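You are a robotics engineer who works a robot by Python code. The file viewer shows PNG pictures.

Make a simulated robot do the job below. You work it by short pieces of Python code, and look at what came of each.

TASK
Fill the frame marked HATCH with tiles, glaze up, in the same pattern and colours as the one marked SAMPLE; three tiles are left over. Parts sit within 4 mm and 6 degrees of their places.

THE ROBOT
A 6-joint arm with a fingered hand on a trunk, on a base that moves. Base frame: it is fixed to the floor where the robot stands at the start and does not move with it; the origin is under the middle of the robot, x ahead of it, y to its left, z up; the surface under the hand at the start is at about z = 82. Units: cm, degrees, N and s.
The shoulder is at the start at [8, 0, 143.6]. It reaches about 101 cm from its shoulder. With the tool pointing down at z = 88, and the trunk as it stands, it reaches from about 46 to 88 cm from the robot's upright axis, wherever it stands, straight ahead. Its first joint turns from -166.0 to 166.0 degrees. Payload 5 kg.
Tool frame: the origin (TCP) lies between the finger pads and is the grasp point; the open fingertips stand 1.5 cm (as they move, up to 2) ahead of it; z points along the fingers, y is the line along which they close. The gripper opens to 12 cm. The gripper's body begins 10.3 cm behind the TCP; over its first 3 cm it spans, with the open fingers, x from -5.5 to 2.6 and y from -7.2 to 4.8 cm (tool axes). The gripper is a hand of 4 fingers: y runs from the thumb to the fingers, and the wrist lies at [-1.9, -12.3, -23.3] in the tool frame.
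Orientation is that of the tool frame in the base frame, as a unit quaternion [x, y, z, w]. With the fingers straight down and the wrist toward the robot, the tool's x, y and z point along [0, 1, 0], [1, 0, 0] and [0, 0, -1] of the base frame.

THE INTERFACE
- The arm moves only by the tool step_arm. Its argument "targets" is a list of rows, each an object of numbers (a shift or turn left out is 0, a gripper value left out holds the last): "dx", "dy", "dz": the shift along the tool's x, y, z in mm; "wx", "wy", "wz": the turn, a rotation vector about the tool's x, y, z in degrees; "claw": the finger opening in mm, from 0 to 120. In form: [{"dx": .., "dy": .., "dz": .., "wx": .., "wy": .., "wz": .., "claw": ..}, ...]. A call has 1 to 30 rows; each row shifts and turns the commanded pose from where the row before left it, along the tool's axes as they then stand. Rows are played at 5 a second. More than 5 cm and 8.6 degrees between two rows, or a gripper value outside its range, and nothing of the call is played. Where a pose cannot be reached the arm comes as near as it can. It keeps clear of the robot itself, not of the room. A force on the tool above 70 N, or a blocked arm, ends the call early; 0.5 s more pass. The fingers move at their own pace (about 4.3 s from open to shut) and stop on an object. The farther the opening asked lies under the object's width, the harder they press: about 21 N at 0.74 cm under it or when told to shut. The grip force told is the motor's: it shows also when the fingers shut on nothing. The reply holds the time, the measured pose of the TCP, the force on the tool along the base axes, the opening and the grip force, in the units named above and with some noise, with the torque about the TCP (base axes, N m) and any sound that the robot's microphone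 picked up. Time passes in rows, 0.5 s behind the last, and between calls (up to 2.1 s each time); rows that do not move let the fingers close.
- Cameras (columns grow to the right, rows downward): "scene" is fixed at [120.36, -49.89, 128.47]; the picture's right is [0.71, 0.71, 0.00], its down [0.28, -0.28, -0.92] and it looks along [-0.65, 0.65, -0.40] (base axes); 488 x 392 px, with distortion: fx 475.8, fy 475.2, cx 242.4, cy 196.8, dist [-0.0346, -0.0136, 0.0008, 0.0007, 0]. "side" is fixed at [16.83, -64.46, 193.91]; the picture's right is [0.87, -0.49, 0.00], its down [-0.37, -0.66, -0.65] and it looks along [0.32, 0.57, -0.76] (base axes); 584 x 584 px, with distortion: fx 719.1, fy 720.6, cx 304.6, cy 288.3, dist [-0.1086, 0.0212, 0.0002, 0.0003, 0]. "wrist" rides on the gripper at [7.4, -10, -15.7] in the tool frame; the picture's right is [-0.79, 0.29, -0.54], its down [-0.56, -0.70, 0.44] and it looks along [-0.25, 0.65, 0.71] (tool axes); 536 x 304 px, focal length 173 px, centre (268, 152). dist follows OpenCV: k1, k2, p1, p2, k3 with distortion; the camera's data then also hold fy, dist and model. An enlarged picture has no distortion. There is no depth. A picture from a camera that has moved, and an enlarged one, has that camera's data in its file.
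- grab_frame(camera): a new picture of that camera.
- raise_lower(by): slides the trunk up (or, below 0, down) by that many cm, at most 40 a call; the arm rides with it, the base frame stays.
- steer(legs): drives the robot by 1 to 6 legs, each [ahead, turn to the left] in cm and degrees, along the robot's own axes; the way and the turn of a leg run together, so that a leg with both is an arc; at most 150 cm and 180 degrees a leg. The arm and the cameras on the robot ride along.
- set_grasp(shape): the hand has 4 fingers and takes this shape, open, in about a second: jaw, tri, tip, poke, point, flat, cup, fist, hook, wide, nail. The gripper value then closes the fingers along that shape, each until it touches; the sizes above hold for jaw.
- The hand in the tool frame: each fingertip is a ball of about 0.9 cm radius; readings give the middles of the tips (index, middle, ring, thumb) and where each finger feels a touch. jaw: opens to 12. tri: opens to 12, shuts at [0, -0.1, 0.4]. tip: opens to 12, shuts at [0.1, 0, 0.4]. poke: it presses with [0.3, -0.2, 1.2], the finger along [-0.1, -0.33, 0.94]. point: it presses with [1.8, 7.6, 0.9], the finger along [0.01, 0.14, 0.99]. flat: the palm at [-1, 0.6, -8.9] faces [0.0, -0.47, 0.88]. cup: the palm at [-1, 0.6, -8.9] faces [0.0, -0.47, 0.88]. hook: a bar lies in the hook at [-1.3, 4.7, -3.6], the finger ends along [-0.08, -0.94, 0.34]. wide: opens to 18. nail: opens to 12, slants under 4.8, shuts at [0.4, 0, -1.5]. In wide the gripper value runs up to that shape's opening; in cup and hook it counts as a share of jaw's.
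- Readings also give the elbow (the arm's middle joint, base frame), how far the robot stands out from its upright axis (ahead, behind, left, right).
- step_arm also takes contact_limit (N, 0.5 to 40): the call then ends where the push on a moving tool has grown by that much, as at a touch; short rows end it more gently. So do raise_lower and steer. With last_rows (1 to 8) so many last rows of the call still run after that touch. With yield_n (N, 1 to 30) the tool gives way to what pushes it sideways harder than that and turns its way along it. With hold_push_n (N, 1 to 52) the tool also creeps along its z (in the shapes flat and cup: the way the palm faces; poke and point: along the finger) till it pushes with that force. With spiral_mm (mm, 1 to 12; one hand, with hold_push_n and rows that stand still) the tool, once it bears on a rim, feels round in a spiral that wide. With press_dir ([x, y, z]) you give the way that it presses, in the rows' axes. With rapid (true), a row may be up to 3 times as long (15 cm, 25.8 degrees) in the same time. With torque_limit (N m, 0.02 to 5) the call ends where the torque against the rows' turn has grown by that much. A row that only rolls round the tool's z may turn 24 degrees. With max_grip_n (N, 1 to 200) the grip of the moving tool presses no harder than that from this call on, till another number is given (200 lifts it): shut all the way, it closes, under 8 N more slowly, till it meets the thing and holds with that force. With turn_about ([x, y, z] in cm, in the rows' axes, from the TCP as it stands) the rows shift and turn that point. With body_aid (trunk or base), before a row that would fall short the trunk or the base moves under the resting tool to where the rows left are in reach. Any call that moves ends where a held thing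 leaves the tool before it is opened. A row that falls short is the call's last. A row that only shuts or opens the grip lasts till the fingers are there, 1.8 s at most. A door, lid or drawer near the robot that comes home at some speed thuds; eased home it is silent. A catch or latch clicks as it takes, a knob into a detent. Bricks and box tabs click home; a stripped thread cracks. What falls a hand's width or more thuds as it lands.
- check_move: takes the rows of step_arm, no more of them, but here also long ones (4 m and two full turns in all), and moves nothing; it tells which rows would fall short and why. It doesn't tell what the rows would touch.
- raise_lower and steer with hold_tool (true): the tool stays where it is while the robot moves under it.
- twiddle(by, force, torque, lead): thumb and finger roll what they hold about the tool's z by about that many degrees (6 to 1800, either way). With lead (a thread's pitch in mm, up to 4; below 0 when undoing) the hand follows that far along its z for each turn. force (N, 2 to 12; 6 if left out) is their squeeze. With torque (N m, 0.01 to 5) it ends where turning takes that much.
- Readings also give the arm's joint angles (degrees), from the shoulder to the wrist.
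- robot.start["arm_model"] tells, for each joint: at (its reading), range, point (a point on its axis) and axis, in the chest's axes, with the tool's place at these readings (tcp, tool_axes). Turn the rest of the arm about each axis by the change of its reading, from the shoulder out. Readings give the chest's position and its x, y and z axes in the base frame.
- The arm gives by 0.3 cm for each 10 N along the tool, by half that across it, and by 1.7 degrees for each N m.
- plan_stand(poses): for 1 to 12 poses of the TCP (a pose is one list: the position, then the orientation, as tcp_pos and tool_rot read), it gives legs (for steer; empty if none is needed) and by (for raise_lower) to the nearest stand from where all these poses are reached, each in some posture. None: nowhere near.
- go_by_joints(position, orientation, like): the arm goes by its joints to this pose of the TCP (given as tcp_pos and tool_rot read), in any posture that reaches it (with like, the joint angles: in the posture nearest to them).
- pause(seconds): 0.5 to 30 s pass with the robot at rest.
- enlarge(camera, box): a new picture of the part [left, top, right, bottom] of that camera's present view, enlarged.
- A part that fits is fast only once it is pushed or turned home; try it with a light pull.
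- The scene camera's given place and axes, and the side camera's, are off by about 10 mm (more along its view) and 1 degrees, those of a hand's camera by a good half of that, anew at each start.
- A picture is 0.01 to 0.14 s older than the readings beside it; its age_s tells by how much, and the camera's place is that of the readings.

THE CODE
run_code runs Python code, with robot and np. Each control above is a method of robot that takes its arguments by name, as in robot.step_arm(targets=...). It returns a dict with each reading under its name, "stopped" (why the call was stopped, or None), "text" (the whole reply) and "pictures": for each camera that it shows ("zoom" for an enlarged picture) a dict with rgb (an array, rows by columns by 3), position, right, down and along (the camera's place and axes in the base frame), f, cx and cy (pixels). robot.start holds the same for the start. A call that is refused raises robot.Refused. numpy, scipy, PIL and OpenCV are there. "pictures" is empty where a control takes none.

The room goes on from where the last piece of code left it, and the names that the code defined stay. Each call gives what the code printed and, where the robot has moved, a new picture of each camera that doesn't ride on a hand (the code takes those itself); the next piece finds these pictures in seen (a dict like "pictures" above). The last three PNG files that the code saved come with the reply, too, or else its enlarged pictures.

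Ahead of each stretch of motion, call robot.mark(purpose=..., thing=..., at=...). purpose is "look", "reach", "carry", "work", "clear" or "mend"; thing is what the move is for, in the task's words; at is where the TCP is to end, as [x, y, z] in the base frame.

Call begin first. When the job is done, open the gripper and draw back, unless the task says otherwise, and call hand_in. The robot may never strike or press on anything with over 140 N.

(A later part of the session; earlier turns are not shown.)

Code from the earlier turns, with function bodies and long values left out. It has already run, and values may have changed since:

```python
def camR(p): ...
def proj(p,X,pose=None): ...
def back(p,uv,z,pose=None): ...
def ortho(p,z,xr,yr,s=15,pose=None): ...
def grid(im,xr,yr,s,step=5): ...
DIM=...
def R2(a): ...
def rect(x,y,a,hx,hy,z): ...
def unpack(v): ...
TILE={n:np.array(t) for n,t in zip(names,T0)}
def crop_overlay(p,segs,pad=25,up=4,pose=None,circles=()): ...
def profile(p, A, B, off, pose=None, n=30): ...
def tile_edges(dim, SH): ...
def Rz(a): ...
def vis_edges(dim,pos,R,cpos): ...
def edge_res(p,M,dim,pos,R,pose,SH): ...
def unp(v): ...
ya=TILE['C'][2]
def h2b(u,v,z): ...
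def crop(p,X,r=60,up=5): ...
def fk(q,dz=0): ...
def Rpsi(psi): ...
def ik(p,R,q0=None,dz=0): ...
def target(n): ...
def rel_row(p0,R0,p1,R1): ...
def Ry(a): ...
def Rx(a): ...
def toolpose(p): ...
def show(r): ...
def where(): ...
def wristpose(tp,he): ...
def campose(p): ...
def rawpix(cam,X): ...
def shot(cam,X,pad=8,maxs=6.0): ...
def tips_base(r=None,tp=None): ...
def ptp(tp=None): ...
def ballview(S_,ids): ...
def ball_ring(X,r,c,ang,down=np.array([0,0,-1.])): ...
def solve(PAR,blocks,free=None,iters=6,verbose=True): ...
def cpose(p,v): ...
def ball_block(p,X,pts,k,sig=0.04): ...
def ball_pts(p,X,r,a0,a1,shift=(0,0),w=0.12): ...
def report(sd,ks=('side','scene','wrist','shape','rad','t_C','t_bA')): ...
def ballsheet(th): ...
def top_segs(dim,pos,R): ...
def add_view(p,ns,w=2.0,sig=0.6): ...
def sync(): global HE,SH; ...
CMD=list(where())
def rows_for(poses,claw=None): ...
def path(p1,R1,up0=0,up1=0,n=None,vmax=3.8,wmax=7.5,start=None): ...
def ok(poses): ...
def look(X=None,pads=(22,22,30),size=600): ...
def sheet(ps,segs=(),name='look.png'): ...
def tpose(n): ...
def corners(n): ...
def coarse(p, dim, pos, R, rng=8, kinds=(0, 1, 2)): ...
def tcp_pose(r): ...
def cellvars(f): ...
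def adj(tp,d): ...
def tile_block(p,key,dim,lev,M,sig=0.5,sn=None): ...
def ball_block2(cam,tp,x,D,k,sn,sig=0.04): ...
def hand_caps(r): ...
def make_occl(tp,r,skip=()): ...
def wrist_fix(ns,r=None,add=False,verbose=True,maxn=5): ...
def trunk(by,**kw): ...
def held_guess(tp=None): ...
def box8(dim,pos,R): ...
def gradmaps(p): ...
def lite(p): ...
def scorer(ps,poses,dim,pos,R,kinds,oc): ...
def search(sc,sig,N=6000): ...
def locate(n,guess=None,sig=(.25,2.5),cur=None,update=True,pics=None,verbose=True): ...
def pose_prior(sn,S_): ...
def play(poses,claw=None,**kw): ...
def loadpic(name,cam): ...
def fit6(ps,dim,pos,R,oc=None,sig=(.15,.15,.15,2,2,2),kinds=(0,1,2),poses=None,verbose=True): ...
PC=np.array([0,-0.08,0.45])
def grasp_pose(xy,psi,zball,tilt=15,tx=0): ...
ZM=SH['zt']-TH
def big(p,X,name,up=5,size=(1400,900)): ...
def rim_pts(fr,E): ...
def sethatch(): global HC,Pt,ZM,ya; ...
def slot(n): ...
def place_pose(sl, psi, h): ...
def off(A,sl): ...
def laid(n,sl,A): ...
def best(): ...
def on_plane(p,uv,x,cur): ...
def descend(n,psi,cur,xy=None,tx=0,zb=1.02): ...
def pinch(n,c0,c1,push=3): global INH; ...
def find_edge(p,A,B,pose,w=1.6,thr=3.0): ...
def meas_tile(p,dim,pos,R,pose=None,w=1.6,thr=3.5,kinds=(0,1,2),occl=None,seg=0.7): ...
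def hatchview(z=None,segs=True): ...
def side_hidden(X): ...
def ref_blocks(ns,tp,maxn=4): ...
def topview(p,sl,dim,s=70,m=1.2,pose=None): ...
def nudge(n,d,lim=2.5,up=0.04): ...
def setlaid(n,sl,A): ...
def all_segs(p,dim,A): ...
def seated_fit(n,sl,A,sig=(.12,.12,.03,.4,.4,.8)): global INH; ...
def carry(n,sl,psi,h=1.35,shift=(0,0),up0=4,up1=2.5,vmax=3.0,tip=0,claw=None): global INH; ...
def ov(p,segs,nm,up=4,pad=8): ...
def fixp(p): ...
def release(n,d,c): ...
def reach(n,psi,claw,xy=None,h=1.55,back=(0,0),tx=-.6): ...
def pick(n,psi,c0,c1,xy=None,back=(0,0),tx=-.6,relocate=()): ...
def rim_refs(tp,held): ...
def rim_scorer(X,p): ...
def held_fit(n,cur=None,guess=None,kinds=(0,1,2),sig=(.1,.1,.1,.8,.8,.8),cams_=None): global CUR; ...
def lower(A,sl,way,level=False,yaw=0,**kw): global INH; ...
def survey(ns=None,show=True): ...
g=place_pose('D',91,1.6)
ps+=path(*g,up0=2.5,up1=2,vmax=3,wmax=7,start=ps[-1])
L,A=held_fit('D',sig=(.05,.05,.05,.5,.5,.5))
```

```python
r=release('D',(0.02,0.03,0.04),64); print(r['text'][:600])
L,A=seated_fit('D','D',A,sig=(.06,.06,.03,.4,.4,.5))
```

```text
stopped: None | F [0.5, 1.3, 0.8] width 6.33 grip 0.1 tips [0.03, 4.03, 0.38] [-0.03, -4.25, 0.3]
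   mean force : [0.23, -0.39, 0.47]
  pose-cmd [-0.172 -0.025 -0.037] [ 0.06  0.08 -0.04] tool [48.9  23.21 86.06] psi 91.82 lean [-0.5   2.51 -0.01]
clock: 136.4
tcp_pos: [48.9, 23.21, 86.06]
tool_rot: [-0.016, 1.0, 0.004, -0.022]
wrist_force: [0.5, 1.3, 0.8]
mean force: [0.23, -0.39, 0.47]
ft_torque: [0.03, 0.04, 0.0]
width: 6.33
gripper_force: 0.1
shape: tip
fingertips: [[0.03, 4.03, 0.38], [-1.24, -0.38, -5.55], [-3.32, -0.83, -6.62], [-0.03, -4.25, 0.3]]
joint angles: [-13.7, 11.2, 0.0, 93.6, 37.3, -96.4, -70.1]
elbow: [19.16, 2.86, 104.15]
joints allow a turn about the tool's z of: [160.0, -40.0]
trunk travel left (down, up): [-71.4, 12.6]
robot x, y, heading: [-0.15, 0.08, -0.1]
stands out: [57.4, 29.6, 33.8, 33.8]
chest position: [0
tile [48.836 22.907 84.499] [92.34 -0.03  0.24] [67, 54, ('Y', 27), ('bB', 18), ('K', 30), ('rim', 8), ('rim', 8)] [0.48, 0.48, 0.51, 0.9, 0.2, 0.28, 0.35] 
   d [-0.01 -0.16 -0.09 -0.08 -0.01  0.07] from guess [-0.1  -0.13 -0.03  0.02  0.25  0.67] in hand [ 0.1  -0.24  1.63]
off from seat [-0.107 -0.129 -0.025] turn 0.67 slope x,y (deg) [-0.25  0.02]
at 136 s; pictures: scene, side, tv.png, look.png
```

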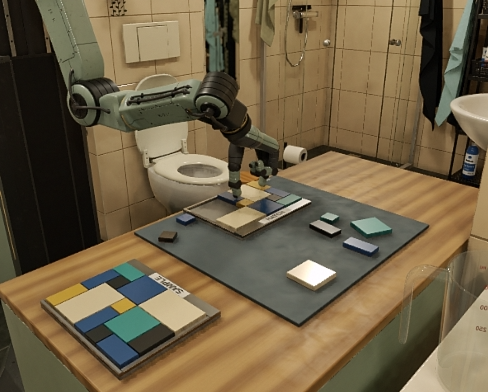

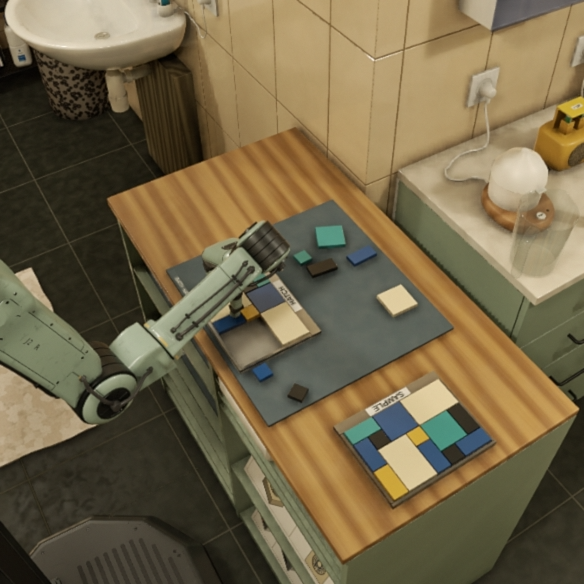

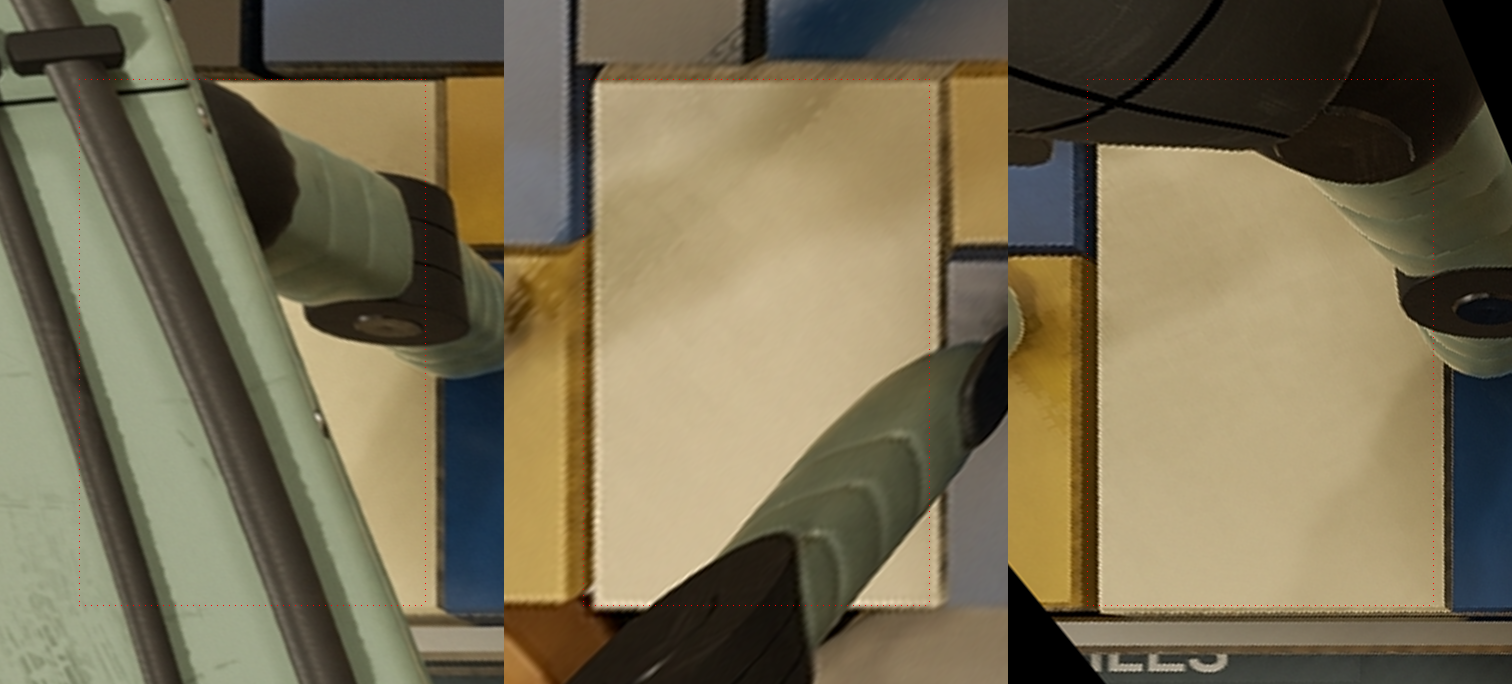

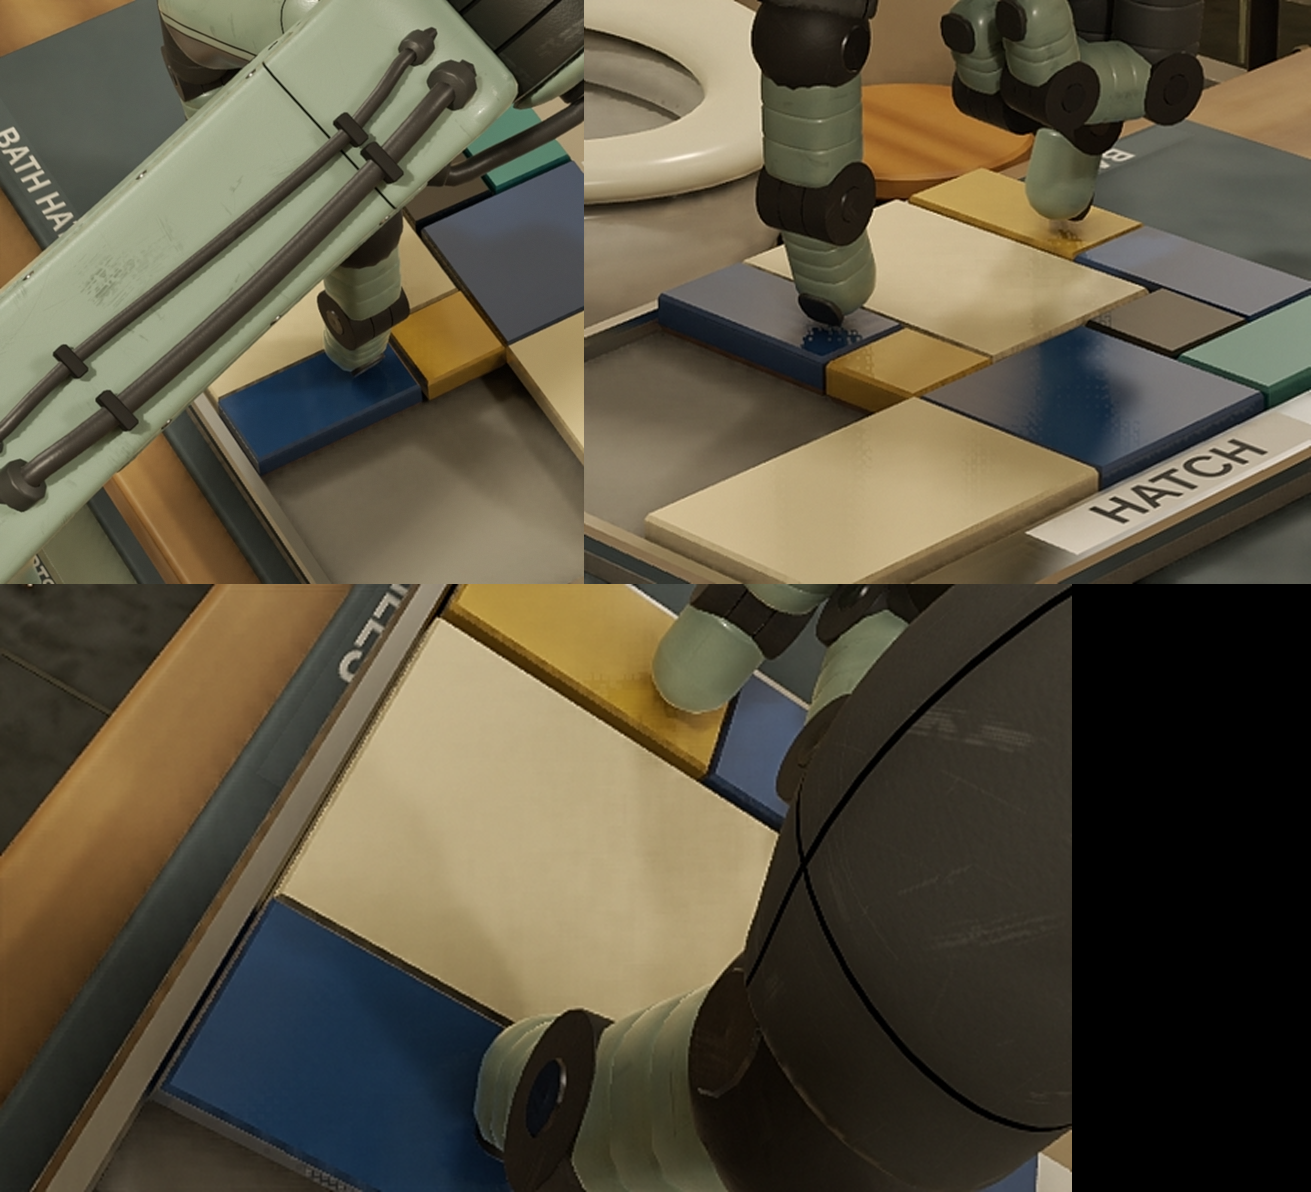

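```python
setlaid('D','D',A)
survey(['D','y','bB','Y'])
```

```text
side 50 scene 70 n 120 mad 0.27 step 0.0005
frame moved [-0.     0.001  0.018]
D [-0.032 -0.161] -0.06
y [ 0.043 -0.128] 0.95
v [-0.05  -0.066] -0.12
Y [ 0.038 -0.021] 0.38
at 136 s; pictures: sv.png
```

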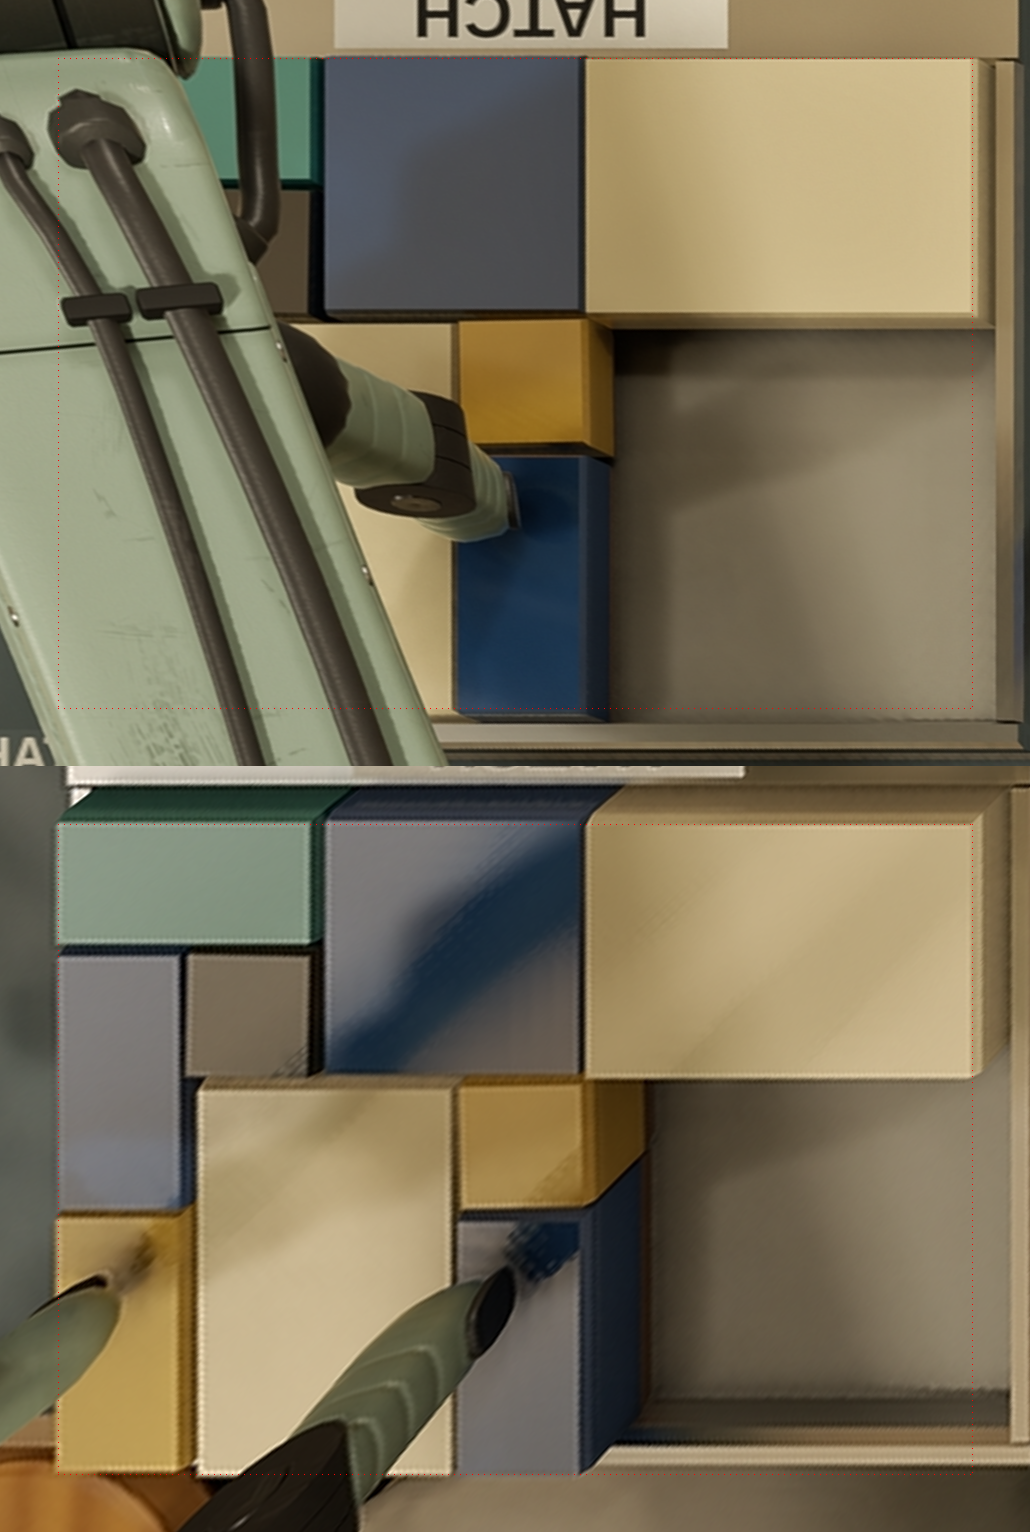

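```python
print(PC)
print([ (j['at'],j['range']) for j in robot.start['arm_model']['joints']] if 'joints' in robot.start['arm_model'] else robot.start['arm_model'].keys())
def chk(g):
    ps=[(CMD[0]+[0,0,4],CMD[1]),(g[0]+[0,0,4],g[1]),g]
    return robot.check_move(targets=rows_for(ps))['text'][:300]
for n,psi in(('G',-23.8),('G',66.2),('K',-4.8),('bC',3.7),('bC',93.7),('kB',34.7)):
    print(n,psi,chk(grasp_pose(TILE[n][:2],psi,ZM+1,tilt=2,tx=-.6)))
for s,psi,tp in(('G',1.67,-7),('K',1.67,-7),('m',1.67,-14),('h',1.67,-14),('h',91.67,-7),('G',91.67,-7)):
    print(s,psi,tp,chk(grasp_pose(slot(s)[:2],psi,ZM+2.2,tilt=2,tx=tp)))
```

```text
[ 0.   -0.08  0.45]
dict_keys(['at', 'range', 'point', 'axis', 'slides', 'tcp', 'tool_axes'])
G -23.8 every row is in reach
fingertips at the last pose, as now bent (base frame): [[80.7, 27.6, 84.0], [76.0, 28.1, 89.9], [74.8, 26.3, 90.8], [73.2, 30.9, 84.0]]
G 66.2 would fall short: row 2, 3 (row 2: the arm is stretched; short by 0.6 cm and 0.0 degrees; the last pose is in reach with the trunk moved by -5.0 cm; with body_aid the robot looks for a place from which the rows are in reach)
fingertips at the last pose, as now bent (base frame): [[78.6, 33.0, 84.0],
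K -4.8 every row is in reach
fingertips at the last pose, as now bent (base frame): [[74.8, 22.0, 84.0], [70.3, 20.9, 89.9], [69.7, 18.8, 90.8], [66.7, 22.7, 84.0]]
bC 3.7 every row is in reach
fingertips at the last pose, as now bent (base frame): [[83.9, 21.4, 84.0], [79.5, 19.7, 89.9], [79.2, 17.5, 90.8], [75.7, 20.8, 84.0]]
bC 93.7 would fall short: row 2, 3 (row 2: the arm is stretched; short by 7.8 cm and 0.0 degrees; no clear posture reaches the last pose from here; it does with the base 10.0 cm ahead and 0.0 to the left and the trunk moved by -15.0; with body_aid the robot looks for a place from which the rows are in reach
kB 34.7 every row is in reach
fingertips at the last pose, as now bent (base frame): [[54.7, 0.4, 83.9], [51.8, -3.3, 89.8], [52.7, -5.3, 90.8], [47.9, -4.3, 83.9]]
G 1.67 -7 every row is in reach
fingertips at the last pose, as now bent (base frame): [[54.6, 14.2, 85.6], [49.6, 12.6, 91.0], [49.1, 10.5, 91.8], [46.5, 14.0, 84.7]]
K 1.67 -7 every row is in reach
fingertips at the last pose, as now bent (base frame): [[54.8, 9.7, 85.6], [49.7, 8.1, 91.0], [49.3, 6.0, 91.8], [46.6, 9.4, 84.7]]
m 1.67 -14 would fall short: row 2, 3 (row 2: the arm would meet the robot's body; short by 2.0 cm and 22.0 degrees; the last pose is in reach with the trunk moved by -15.0 cm; with body_aid the robot looks for a place from which the rows are in reach)
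fingertips at the last pose, as now bent (base frame): [[5
h 1.67 -14 would fall short: row 2, 3 (row 2: the arm would meet the robot's body; short by 3.5 cm and 26.0 degrees; no clear posture reaches the last pose from here; it does with the base -10.0 cm ahead and 0.0 to the left; it does with the tool turned by [-1.0, 15.0, 1.0] degrees about the base axes; with bo
h 91.67 -7 every row is in reach
fingertips at the last pose, as now bent (base frame): [[46.0, 15.0, 85.6], [47.6, 9.9, 91.0], [49.7, 9.5, 91.8], [46.3, 6.8, 84.7]]
G 91.67 -7 every row is in reach
fingertips at the last pose, as now bent (base frame): [[50.5, 18.1, 85.6], [52.0, 13.1, 91.0], [54.2, 12.6, 91.8], [50.7, 10.0, 84.7]]
at 136 s; pictures: scene, side
```

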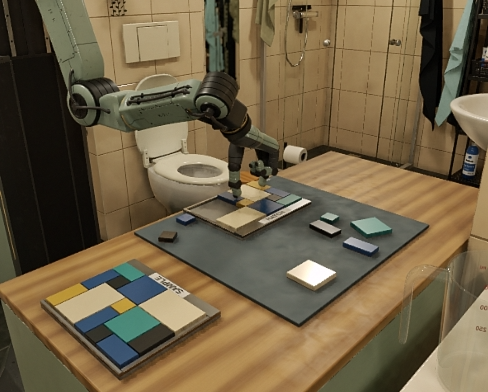

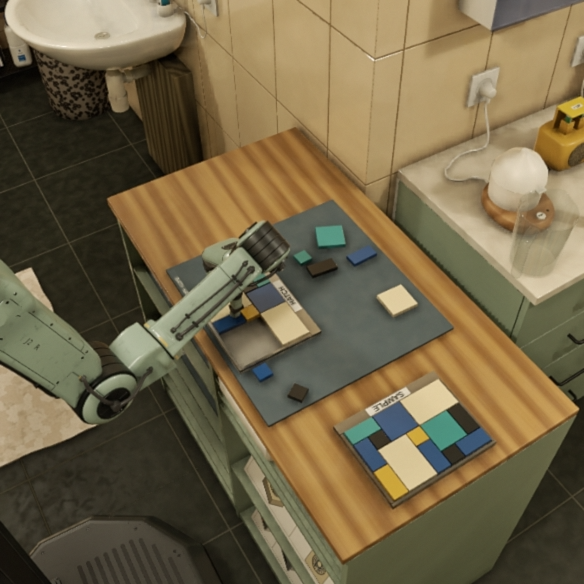

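```python
locate('G',sig=(.05,.5))
L,A=pick('G',TILE['G'][2],68,41,relocate=('D','y','bB'))
```

```text
G at [ 77.046  29.28  -23.754] +- [0.004 0.003 0.086] moved [-0.01  0.01  0.03] [48, 63] [0.19, 0.1]
24 rows; z [86.6, 87.5, 87.7, 88.0, 88.3, 88.5, 88.7, 88.8, 88.9, 88.9, 88.9, 88.8, 88.8, 88.6, 88.5, 88.3, 88.1, 87.8, 87.5, 87.1, 86.8, 86.4, 86.0, 85.9]
stopped: None | F [-1.3, 0.7, 0.6] width 6.61 grip 0.0 tips [0.02, 4.17, 0.36] [-0.03, -4.33, 0.29]
  pose-cmd [-0.099  0.095  0.136] [-0.01 -0.22 -0.18] tool [77.01 29.33 86.  ] psi -23.94 lean [-0.8   2.08 -0.01]
D at [48.903 22.884 91.786] +- [0.003 0.003 0.064] moved [-0.01  0.01  0.17] [60, 53] [0.36, 0.43]
off from seat [-0.04  -0.154  0.   ] turn 0.12 slope x,y (deg) [-0. -0.]
y at [52.113 18.493 92.644] +- [0.004 0.005 0.263] moved [-0.   -0.01  0.03] [24, 24] [0.17, 0.15]
off from seat [ 0.029 -0.135  0.   ] turn 0.97 slope x,y (deg) [-0. -0.]
bB at [47.535 18.423 91.612] +- [0.005 0.004 0.126] moved [ 0.01 -0.    0.06] [36, 28] [0.35, 0.33]
off from seat [-0.027 -0.071  0.   ] turn -0.06 slope x,y (deg) [-0. -0.]
xt [ 4.  -2.5] 2.4 29; n 41 mad 0.74 step 0.0003
d [-0.026  0.033 -0.051  0.026  0.043 -0.04 ] +- [0.005 0.018 0.026 0.055 0.055 0.053] tcp read [77.01, 29.33, 86.0] true-cmd [0.007 0.146 0.139]
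tool [77.116 29.381 86.003] psi -23.89 lean [-0.82  2.12 -0.02]
stopped: None | F [-0.3, -0.1, 0.3] width 6.62 grip 0.0 tips [0.02, 4.17, 0.36] [-0.03, -4.33, 0.29]
  pose-cmd [-0.049 -0.035 -0.024] [-0.01 -0.22 -0.18] tool [77.06 29.2  84.29] psi -23.94 lean [-0.8   2.08 -0.01]
stopped: None | F [-0.3, -0.1, 3.1] width 5.1 grip 21.4 tips [0.09, 3.33, 0.48] [0.01, -3.81, 0.26]
   mean force : [-0.71, 0.24, 3.07]
   touch : [[0.16, 2.63, 0.62], None, None, [-0.02, -3.14, 0.46]]
  pose-cmd [-0.009 -0.025 -0.014] [0.05 0.09 0.33] tool [77.1  29.21 84.3 ] psi -23.42 lean [-0.49  2.01 -0.01]
tile [77.002 29.341 83.907] [-23.36  -0.1   -0.01] [51, 55, 47, ('xt', 23)] [0.19, 0.23, 0.39, 0.59] 
   d [-0.03 -0.03  0.01 -0.03  0.06  0.06] from guess [-0.08  0.11  0.03 -0.02 -0.11  0.35] in hand [ 0.   -0.23  0.43]
in hand [ 0.02 -0.2   0.41] shift [-0.04  0.06 -0.01]
at 145 s; pictures: scene, side, look.png
```

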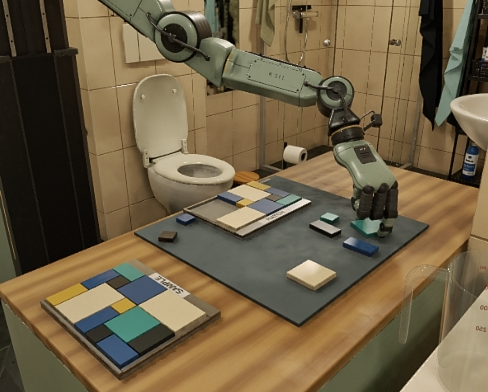

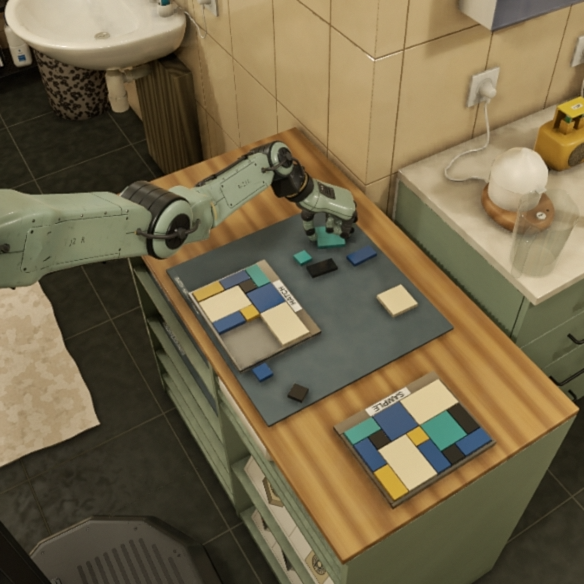

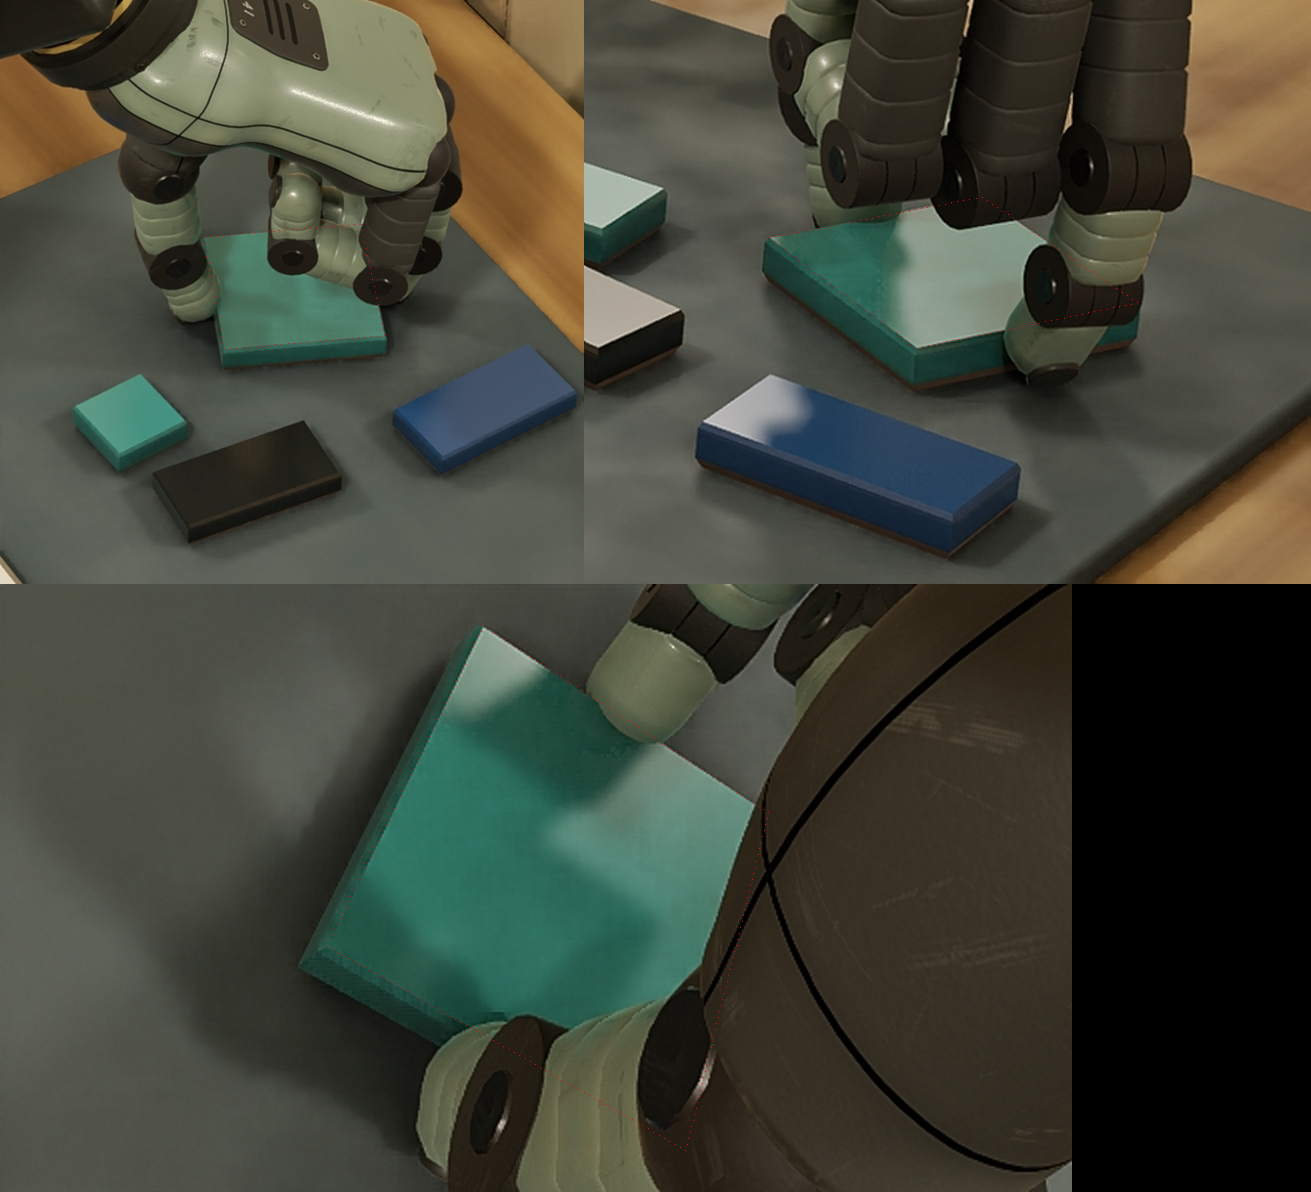

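```python
L,A=carry('G','G',1.67,h=1.55,shift=(-.2,-.45),up0=4.8,up1=3,tip=-6)
```

```text
18 rows; z [84.5, 84.7, 85.2, 85.5, 86.4, 87.2, 87.8, 88.3, 88.6, 88.7, 88.8, 88.7, 88.6, 88.3, 87.9, 87.4, 86.8, 86.5]
stopped: None | F [-0.3, 0.0, -0.6] width 5.08 grip 20.8 tips [0.09, 3.33, 0.48] [0.01, -3.81, 0.26]
   touch : [[-0.06, 2.79, 0.65], None, None, [0.01, -3.08, 0.67]]
  pose-cmd [-0.238 -0.004 -0.213] [-0.22 -0.01 -0.06] tool [50.46 13.61 86.31] psi 1.36 lean [-6.35  1.87 -0.1 ]
tile [50.486 13.695 85.857] [ 1.58 -5.6  -0.24] [60, 66, 54, ('y', 18), ('bB', 35), ('B', 27), ('D', 55), ('kA', 22), ('rim', 8), ('rim', 8)] [0.59, 0.15, 0.27, 0.34, 0.46, 0.25, 0.26, 0.27, 0.67, 0.67] 
   d [-0.    0.02  0.1  -0.04  0.08  0.05] from guess [ 0.05 -0.01 -0.07 -0.13  0.43  0.16] in hand [-0.01 -0.19  0.5 ]
off from seat [-0.227 -0.382  1.333] turn -0.09 slope x,y (deg) [ 5.6  -0.09]
at 149 s; pictures: scene, side, look.png
```

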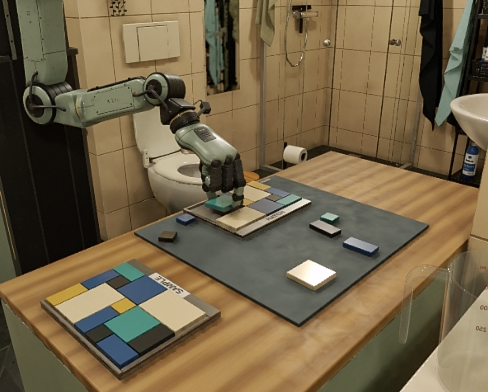

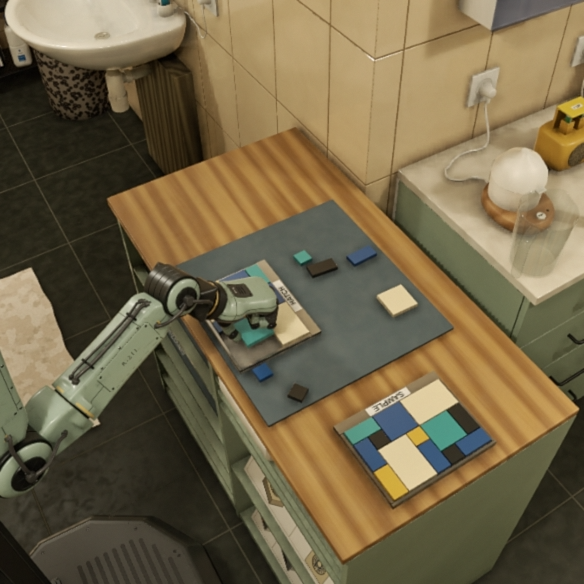

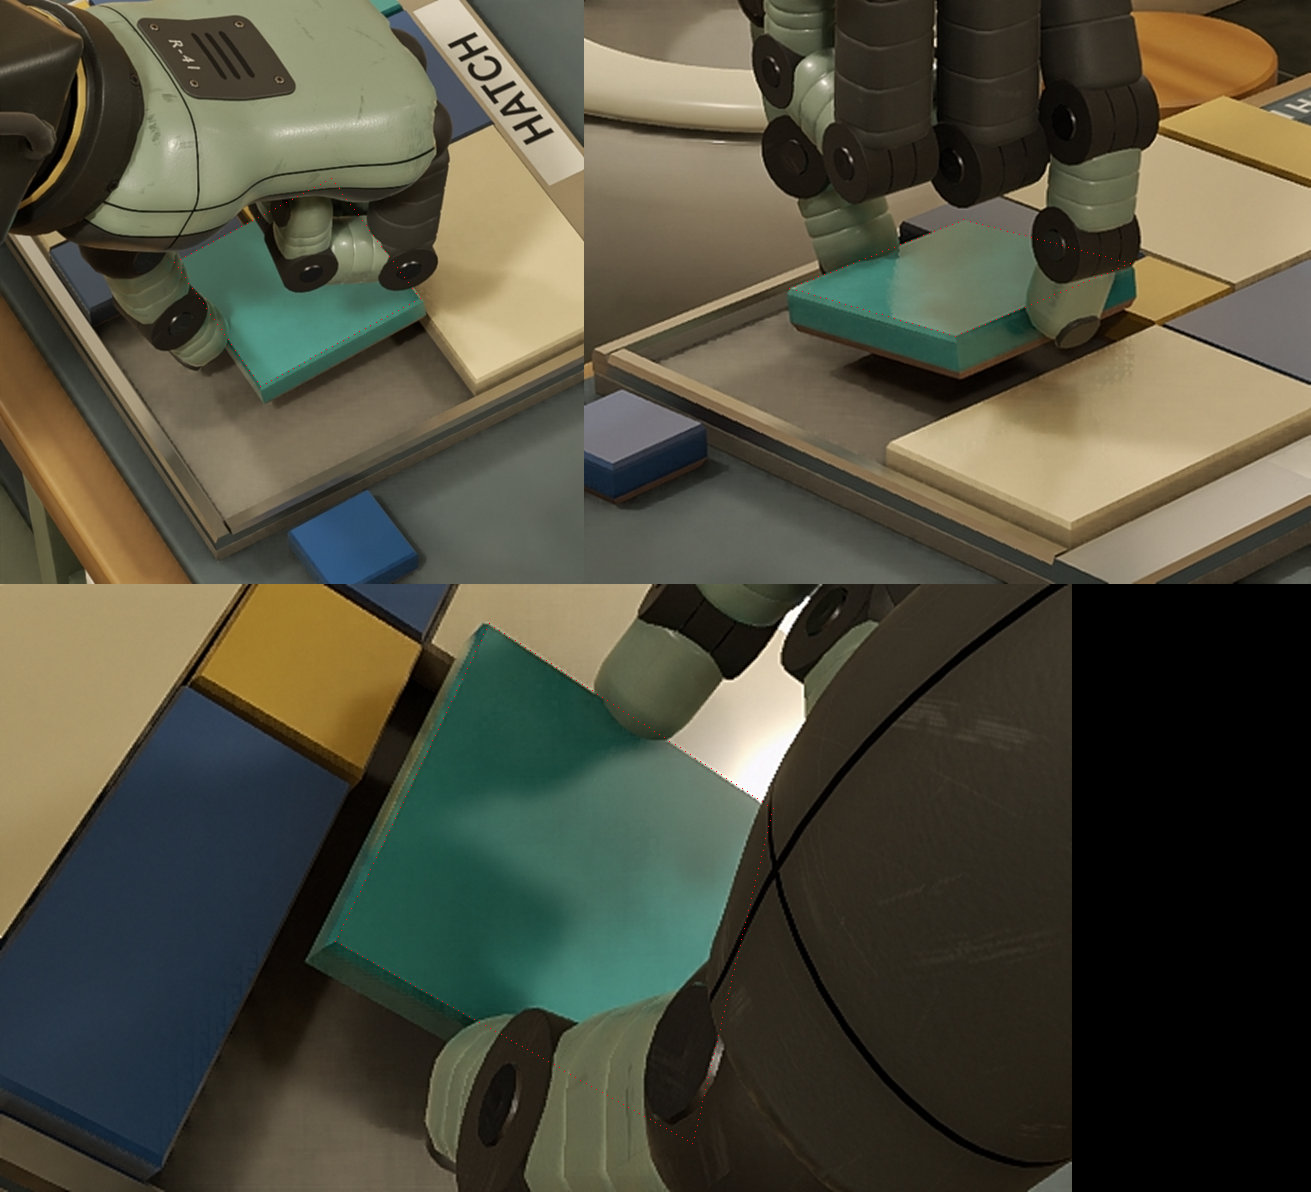

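```python
r=lower(A,'G',[(-.19,-.37,.95),(-.16,-.33,.64),(-.15,-.15,.58),(-.13,.05,.58),(-.12,.2,.58)],level=-.18,contact_limit=4)
L,A=held_fit('G'); off(A,'G'); sheet(L,top_segs(DIM['G'],*A))
```

```text
off from seat [-0.227 -0.382  1.333] turn -0.09 slope x,y (deg) [ 5.6  -0.09]
stopped: None | F [1.5, -1.5, -0.7] width 5.08 grip 21.3 tips [0.09, 3.33, 0.48] [0.01, -3.81, 0.26]
   touch : [[0.0, 2.76, 0.64], None, None, [-0.04, -3.06, 0.58]]
  pose-cmd [ 0.063 -0.093  0.07 ] [ 0.11  0.38 -0.08] tool [50.76 14.18 85.69] psi 1.26 lean [-7.    2.03 -0.12]
tile [50.68  14.275 85.143] [ 1.95 -6.21 -0.42] [58, 71, 42, ('y', 12), ('bB', 27), ('B', 22), ('D', 51), ('kA', 14), ('rim', 8), ('rim', 8)] [0.61, 0.26, 0.48, 0.49, 0.74, 0.52, 0.28, 0.45, 0.56, 0.58] 
   d [ 0.05 -0.09  0.07  0.11  0.06  0.1 ] from guess [-0.    0.09  0.01 -0.2   0.06  0.3 ] in hand [ 0.08 -0.19  0.48]
off from seat [-0.016  0.193  0.618] turn 0.28 slope x,y (deg) [ 6.2  -0.21]
at 150 s; pictures: scene, side, look.png
```

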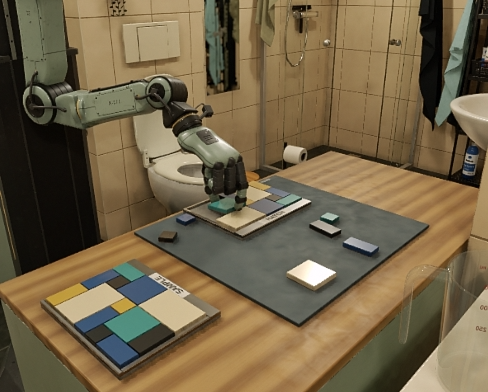

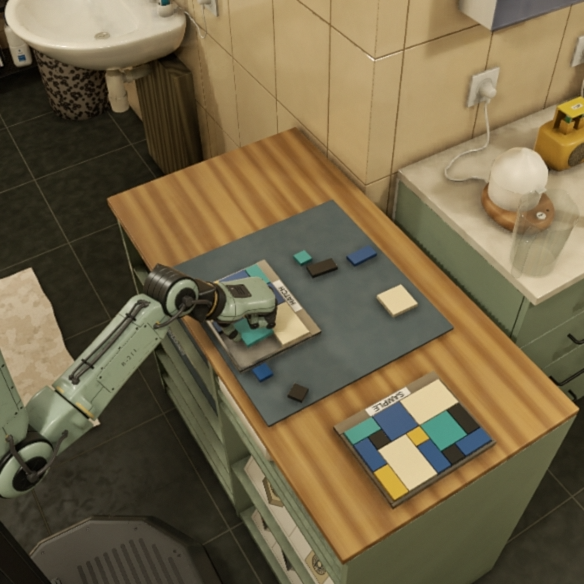

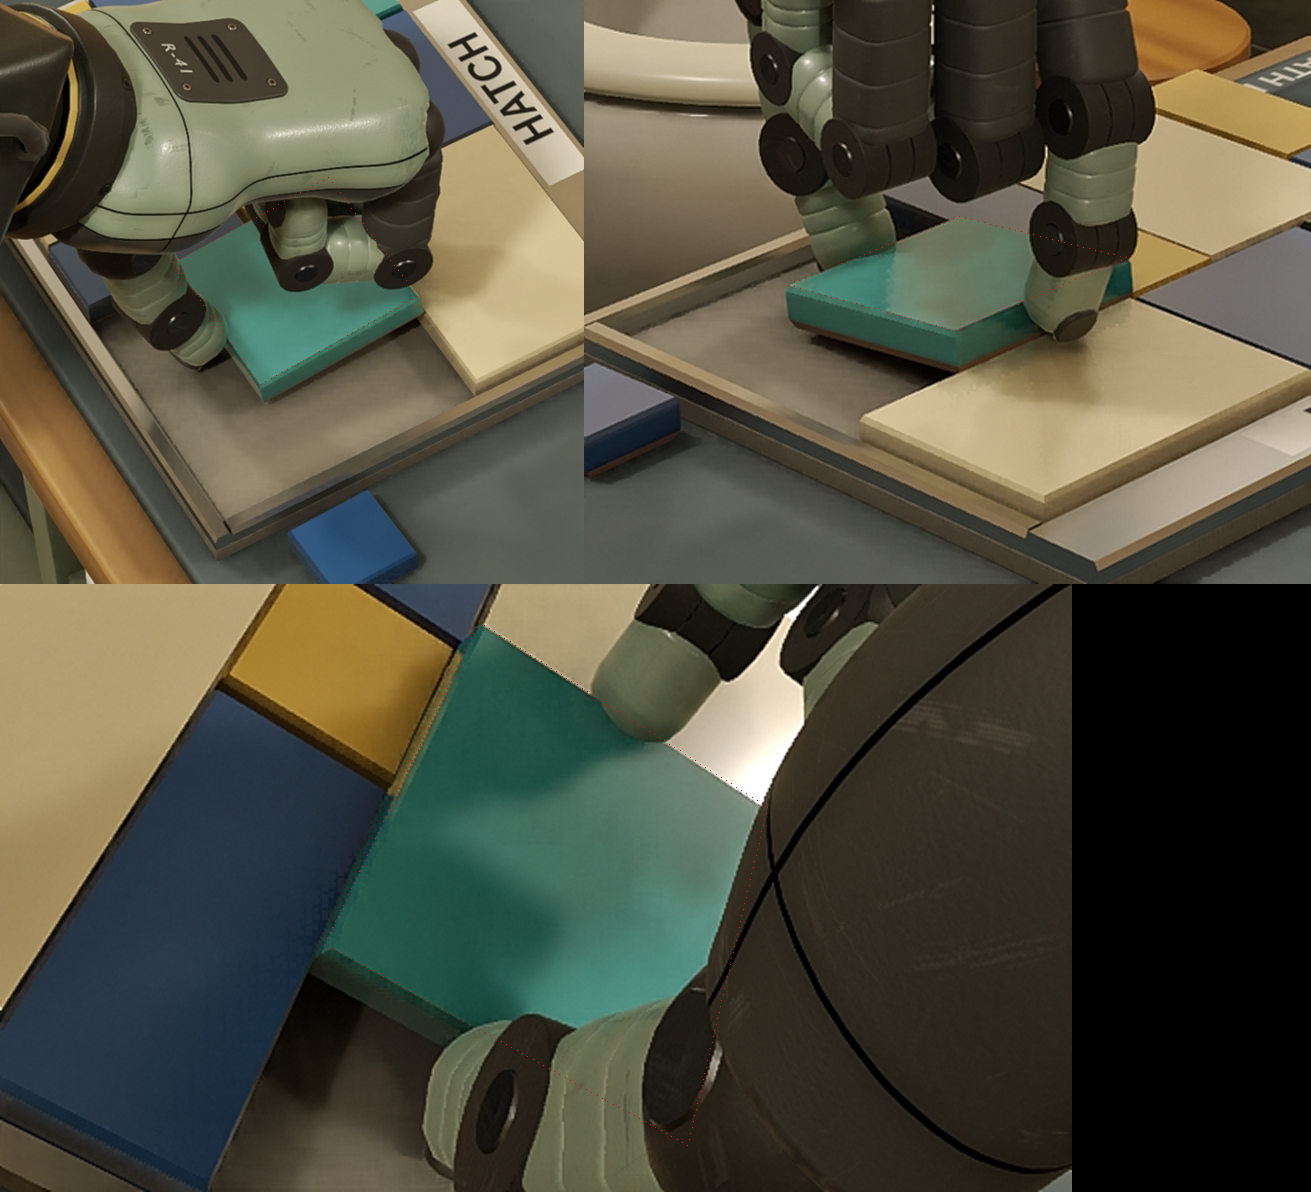

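```python
r=release('G',(-.06,-.02,0),64)
L,A=seated_fit('G','G',A,sig=(.12,.12,.03,.4,.4,.6))
```

```text
stopped: None | F [-0.2, -1.1, -0.1] width 6.39 grip 0.0 tips [-0.02, 4.02, 0.54] [0.04, -4.15, 0.29]
   mean force : [0.06, 0.21, 0.3]
  pose-cmd [-0.137  0.018  0.08 ] [ 0.11  0.38 -0.08] tool [50.5  14.27 85.7 ] psi 1.26 lean [-7.    2.03 -0.12]
tile [50.682 14.265 84.528] [ 1.81 -0.12  0.13] [56, 57, 39, ('y', 14), ('bB', 25), ('B', 20), ('D', 50), ('kA', 14), ('rim', 8), ('rim', 8)] [0.21, 0.26, 0.82, 0.47, 0.62, 0.39, 0.26, 0.66, 0.46, 0.51] 
   d [ 0.01 -0.14  0.05  0.05  0.08  0.07] from guess [-0.02  0.18  0.    0.13 -0.12  0.14] in hand [ 0.04 -0.13  1.1 ]
off from seat [-0.013  0.183  0.003] turn 0.14 slope x,y (deg) [0.12 0.13]
at 152 s; pictures: scene, side, tv.png, look.png
```

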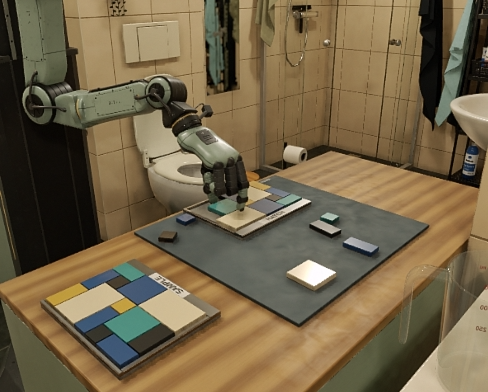

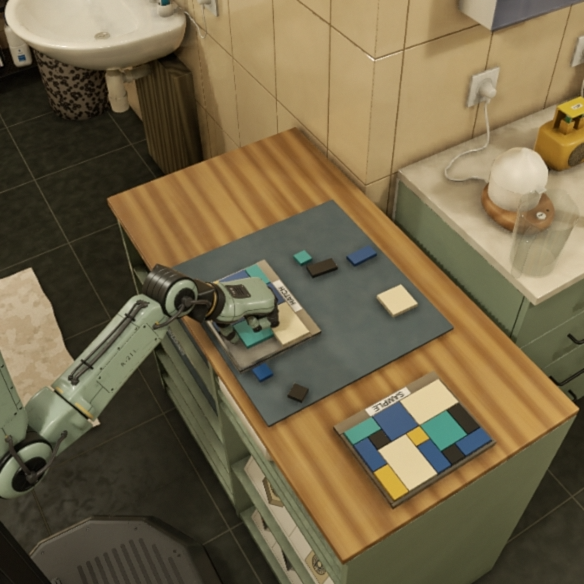

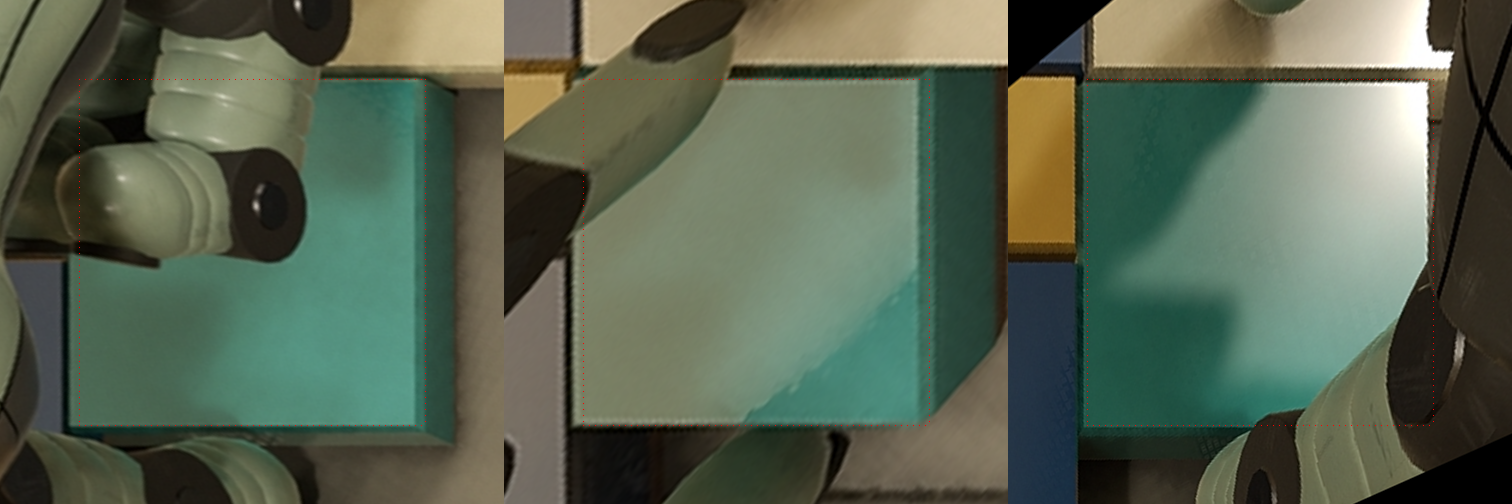

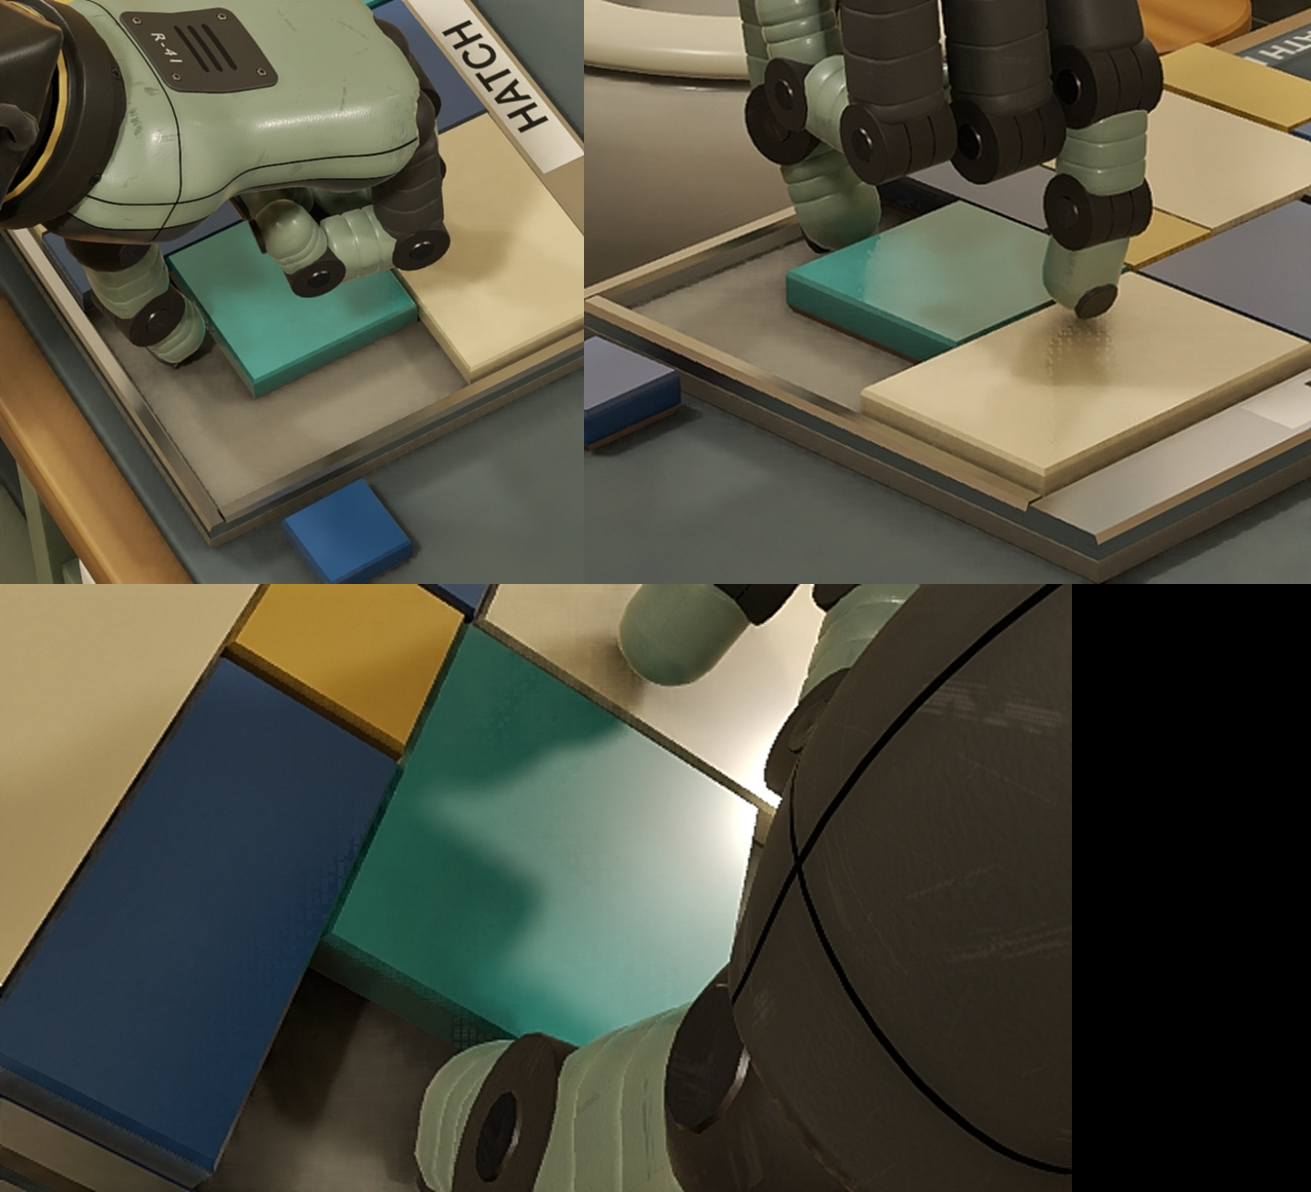

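```python
th=CUR[0]+CUR[1]@np.array(r['fingertips'][3]); ix=CUR[0]+CUR[1]@np.array(r['fingertips'][0])
print(Rz(-ya)@(th-A[0]),Rz(-ya)@(ix-A[0]))
setlaid('G','G',A)
locate('C',sig=(.04,.4)); off(tpose('C'),'C')
```

```text
[-4.093 -0.01   0.316] [ 4.047 -0.104  1.061]
C at [56.729 12.786  1.73 ] +- [0.003 0.004 0.064] moved [0.   0.   0.08] [41, 58] [0.29, 0.21]
off from seat [-0.015  0.029  0.   ] turn 0.06 slope x,y (deg) [-0. -0.]
at 152 s; pictures: 1693_zoom.png, 1694_zoom.png
```

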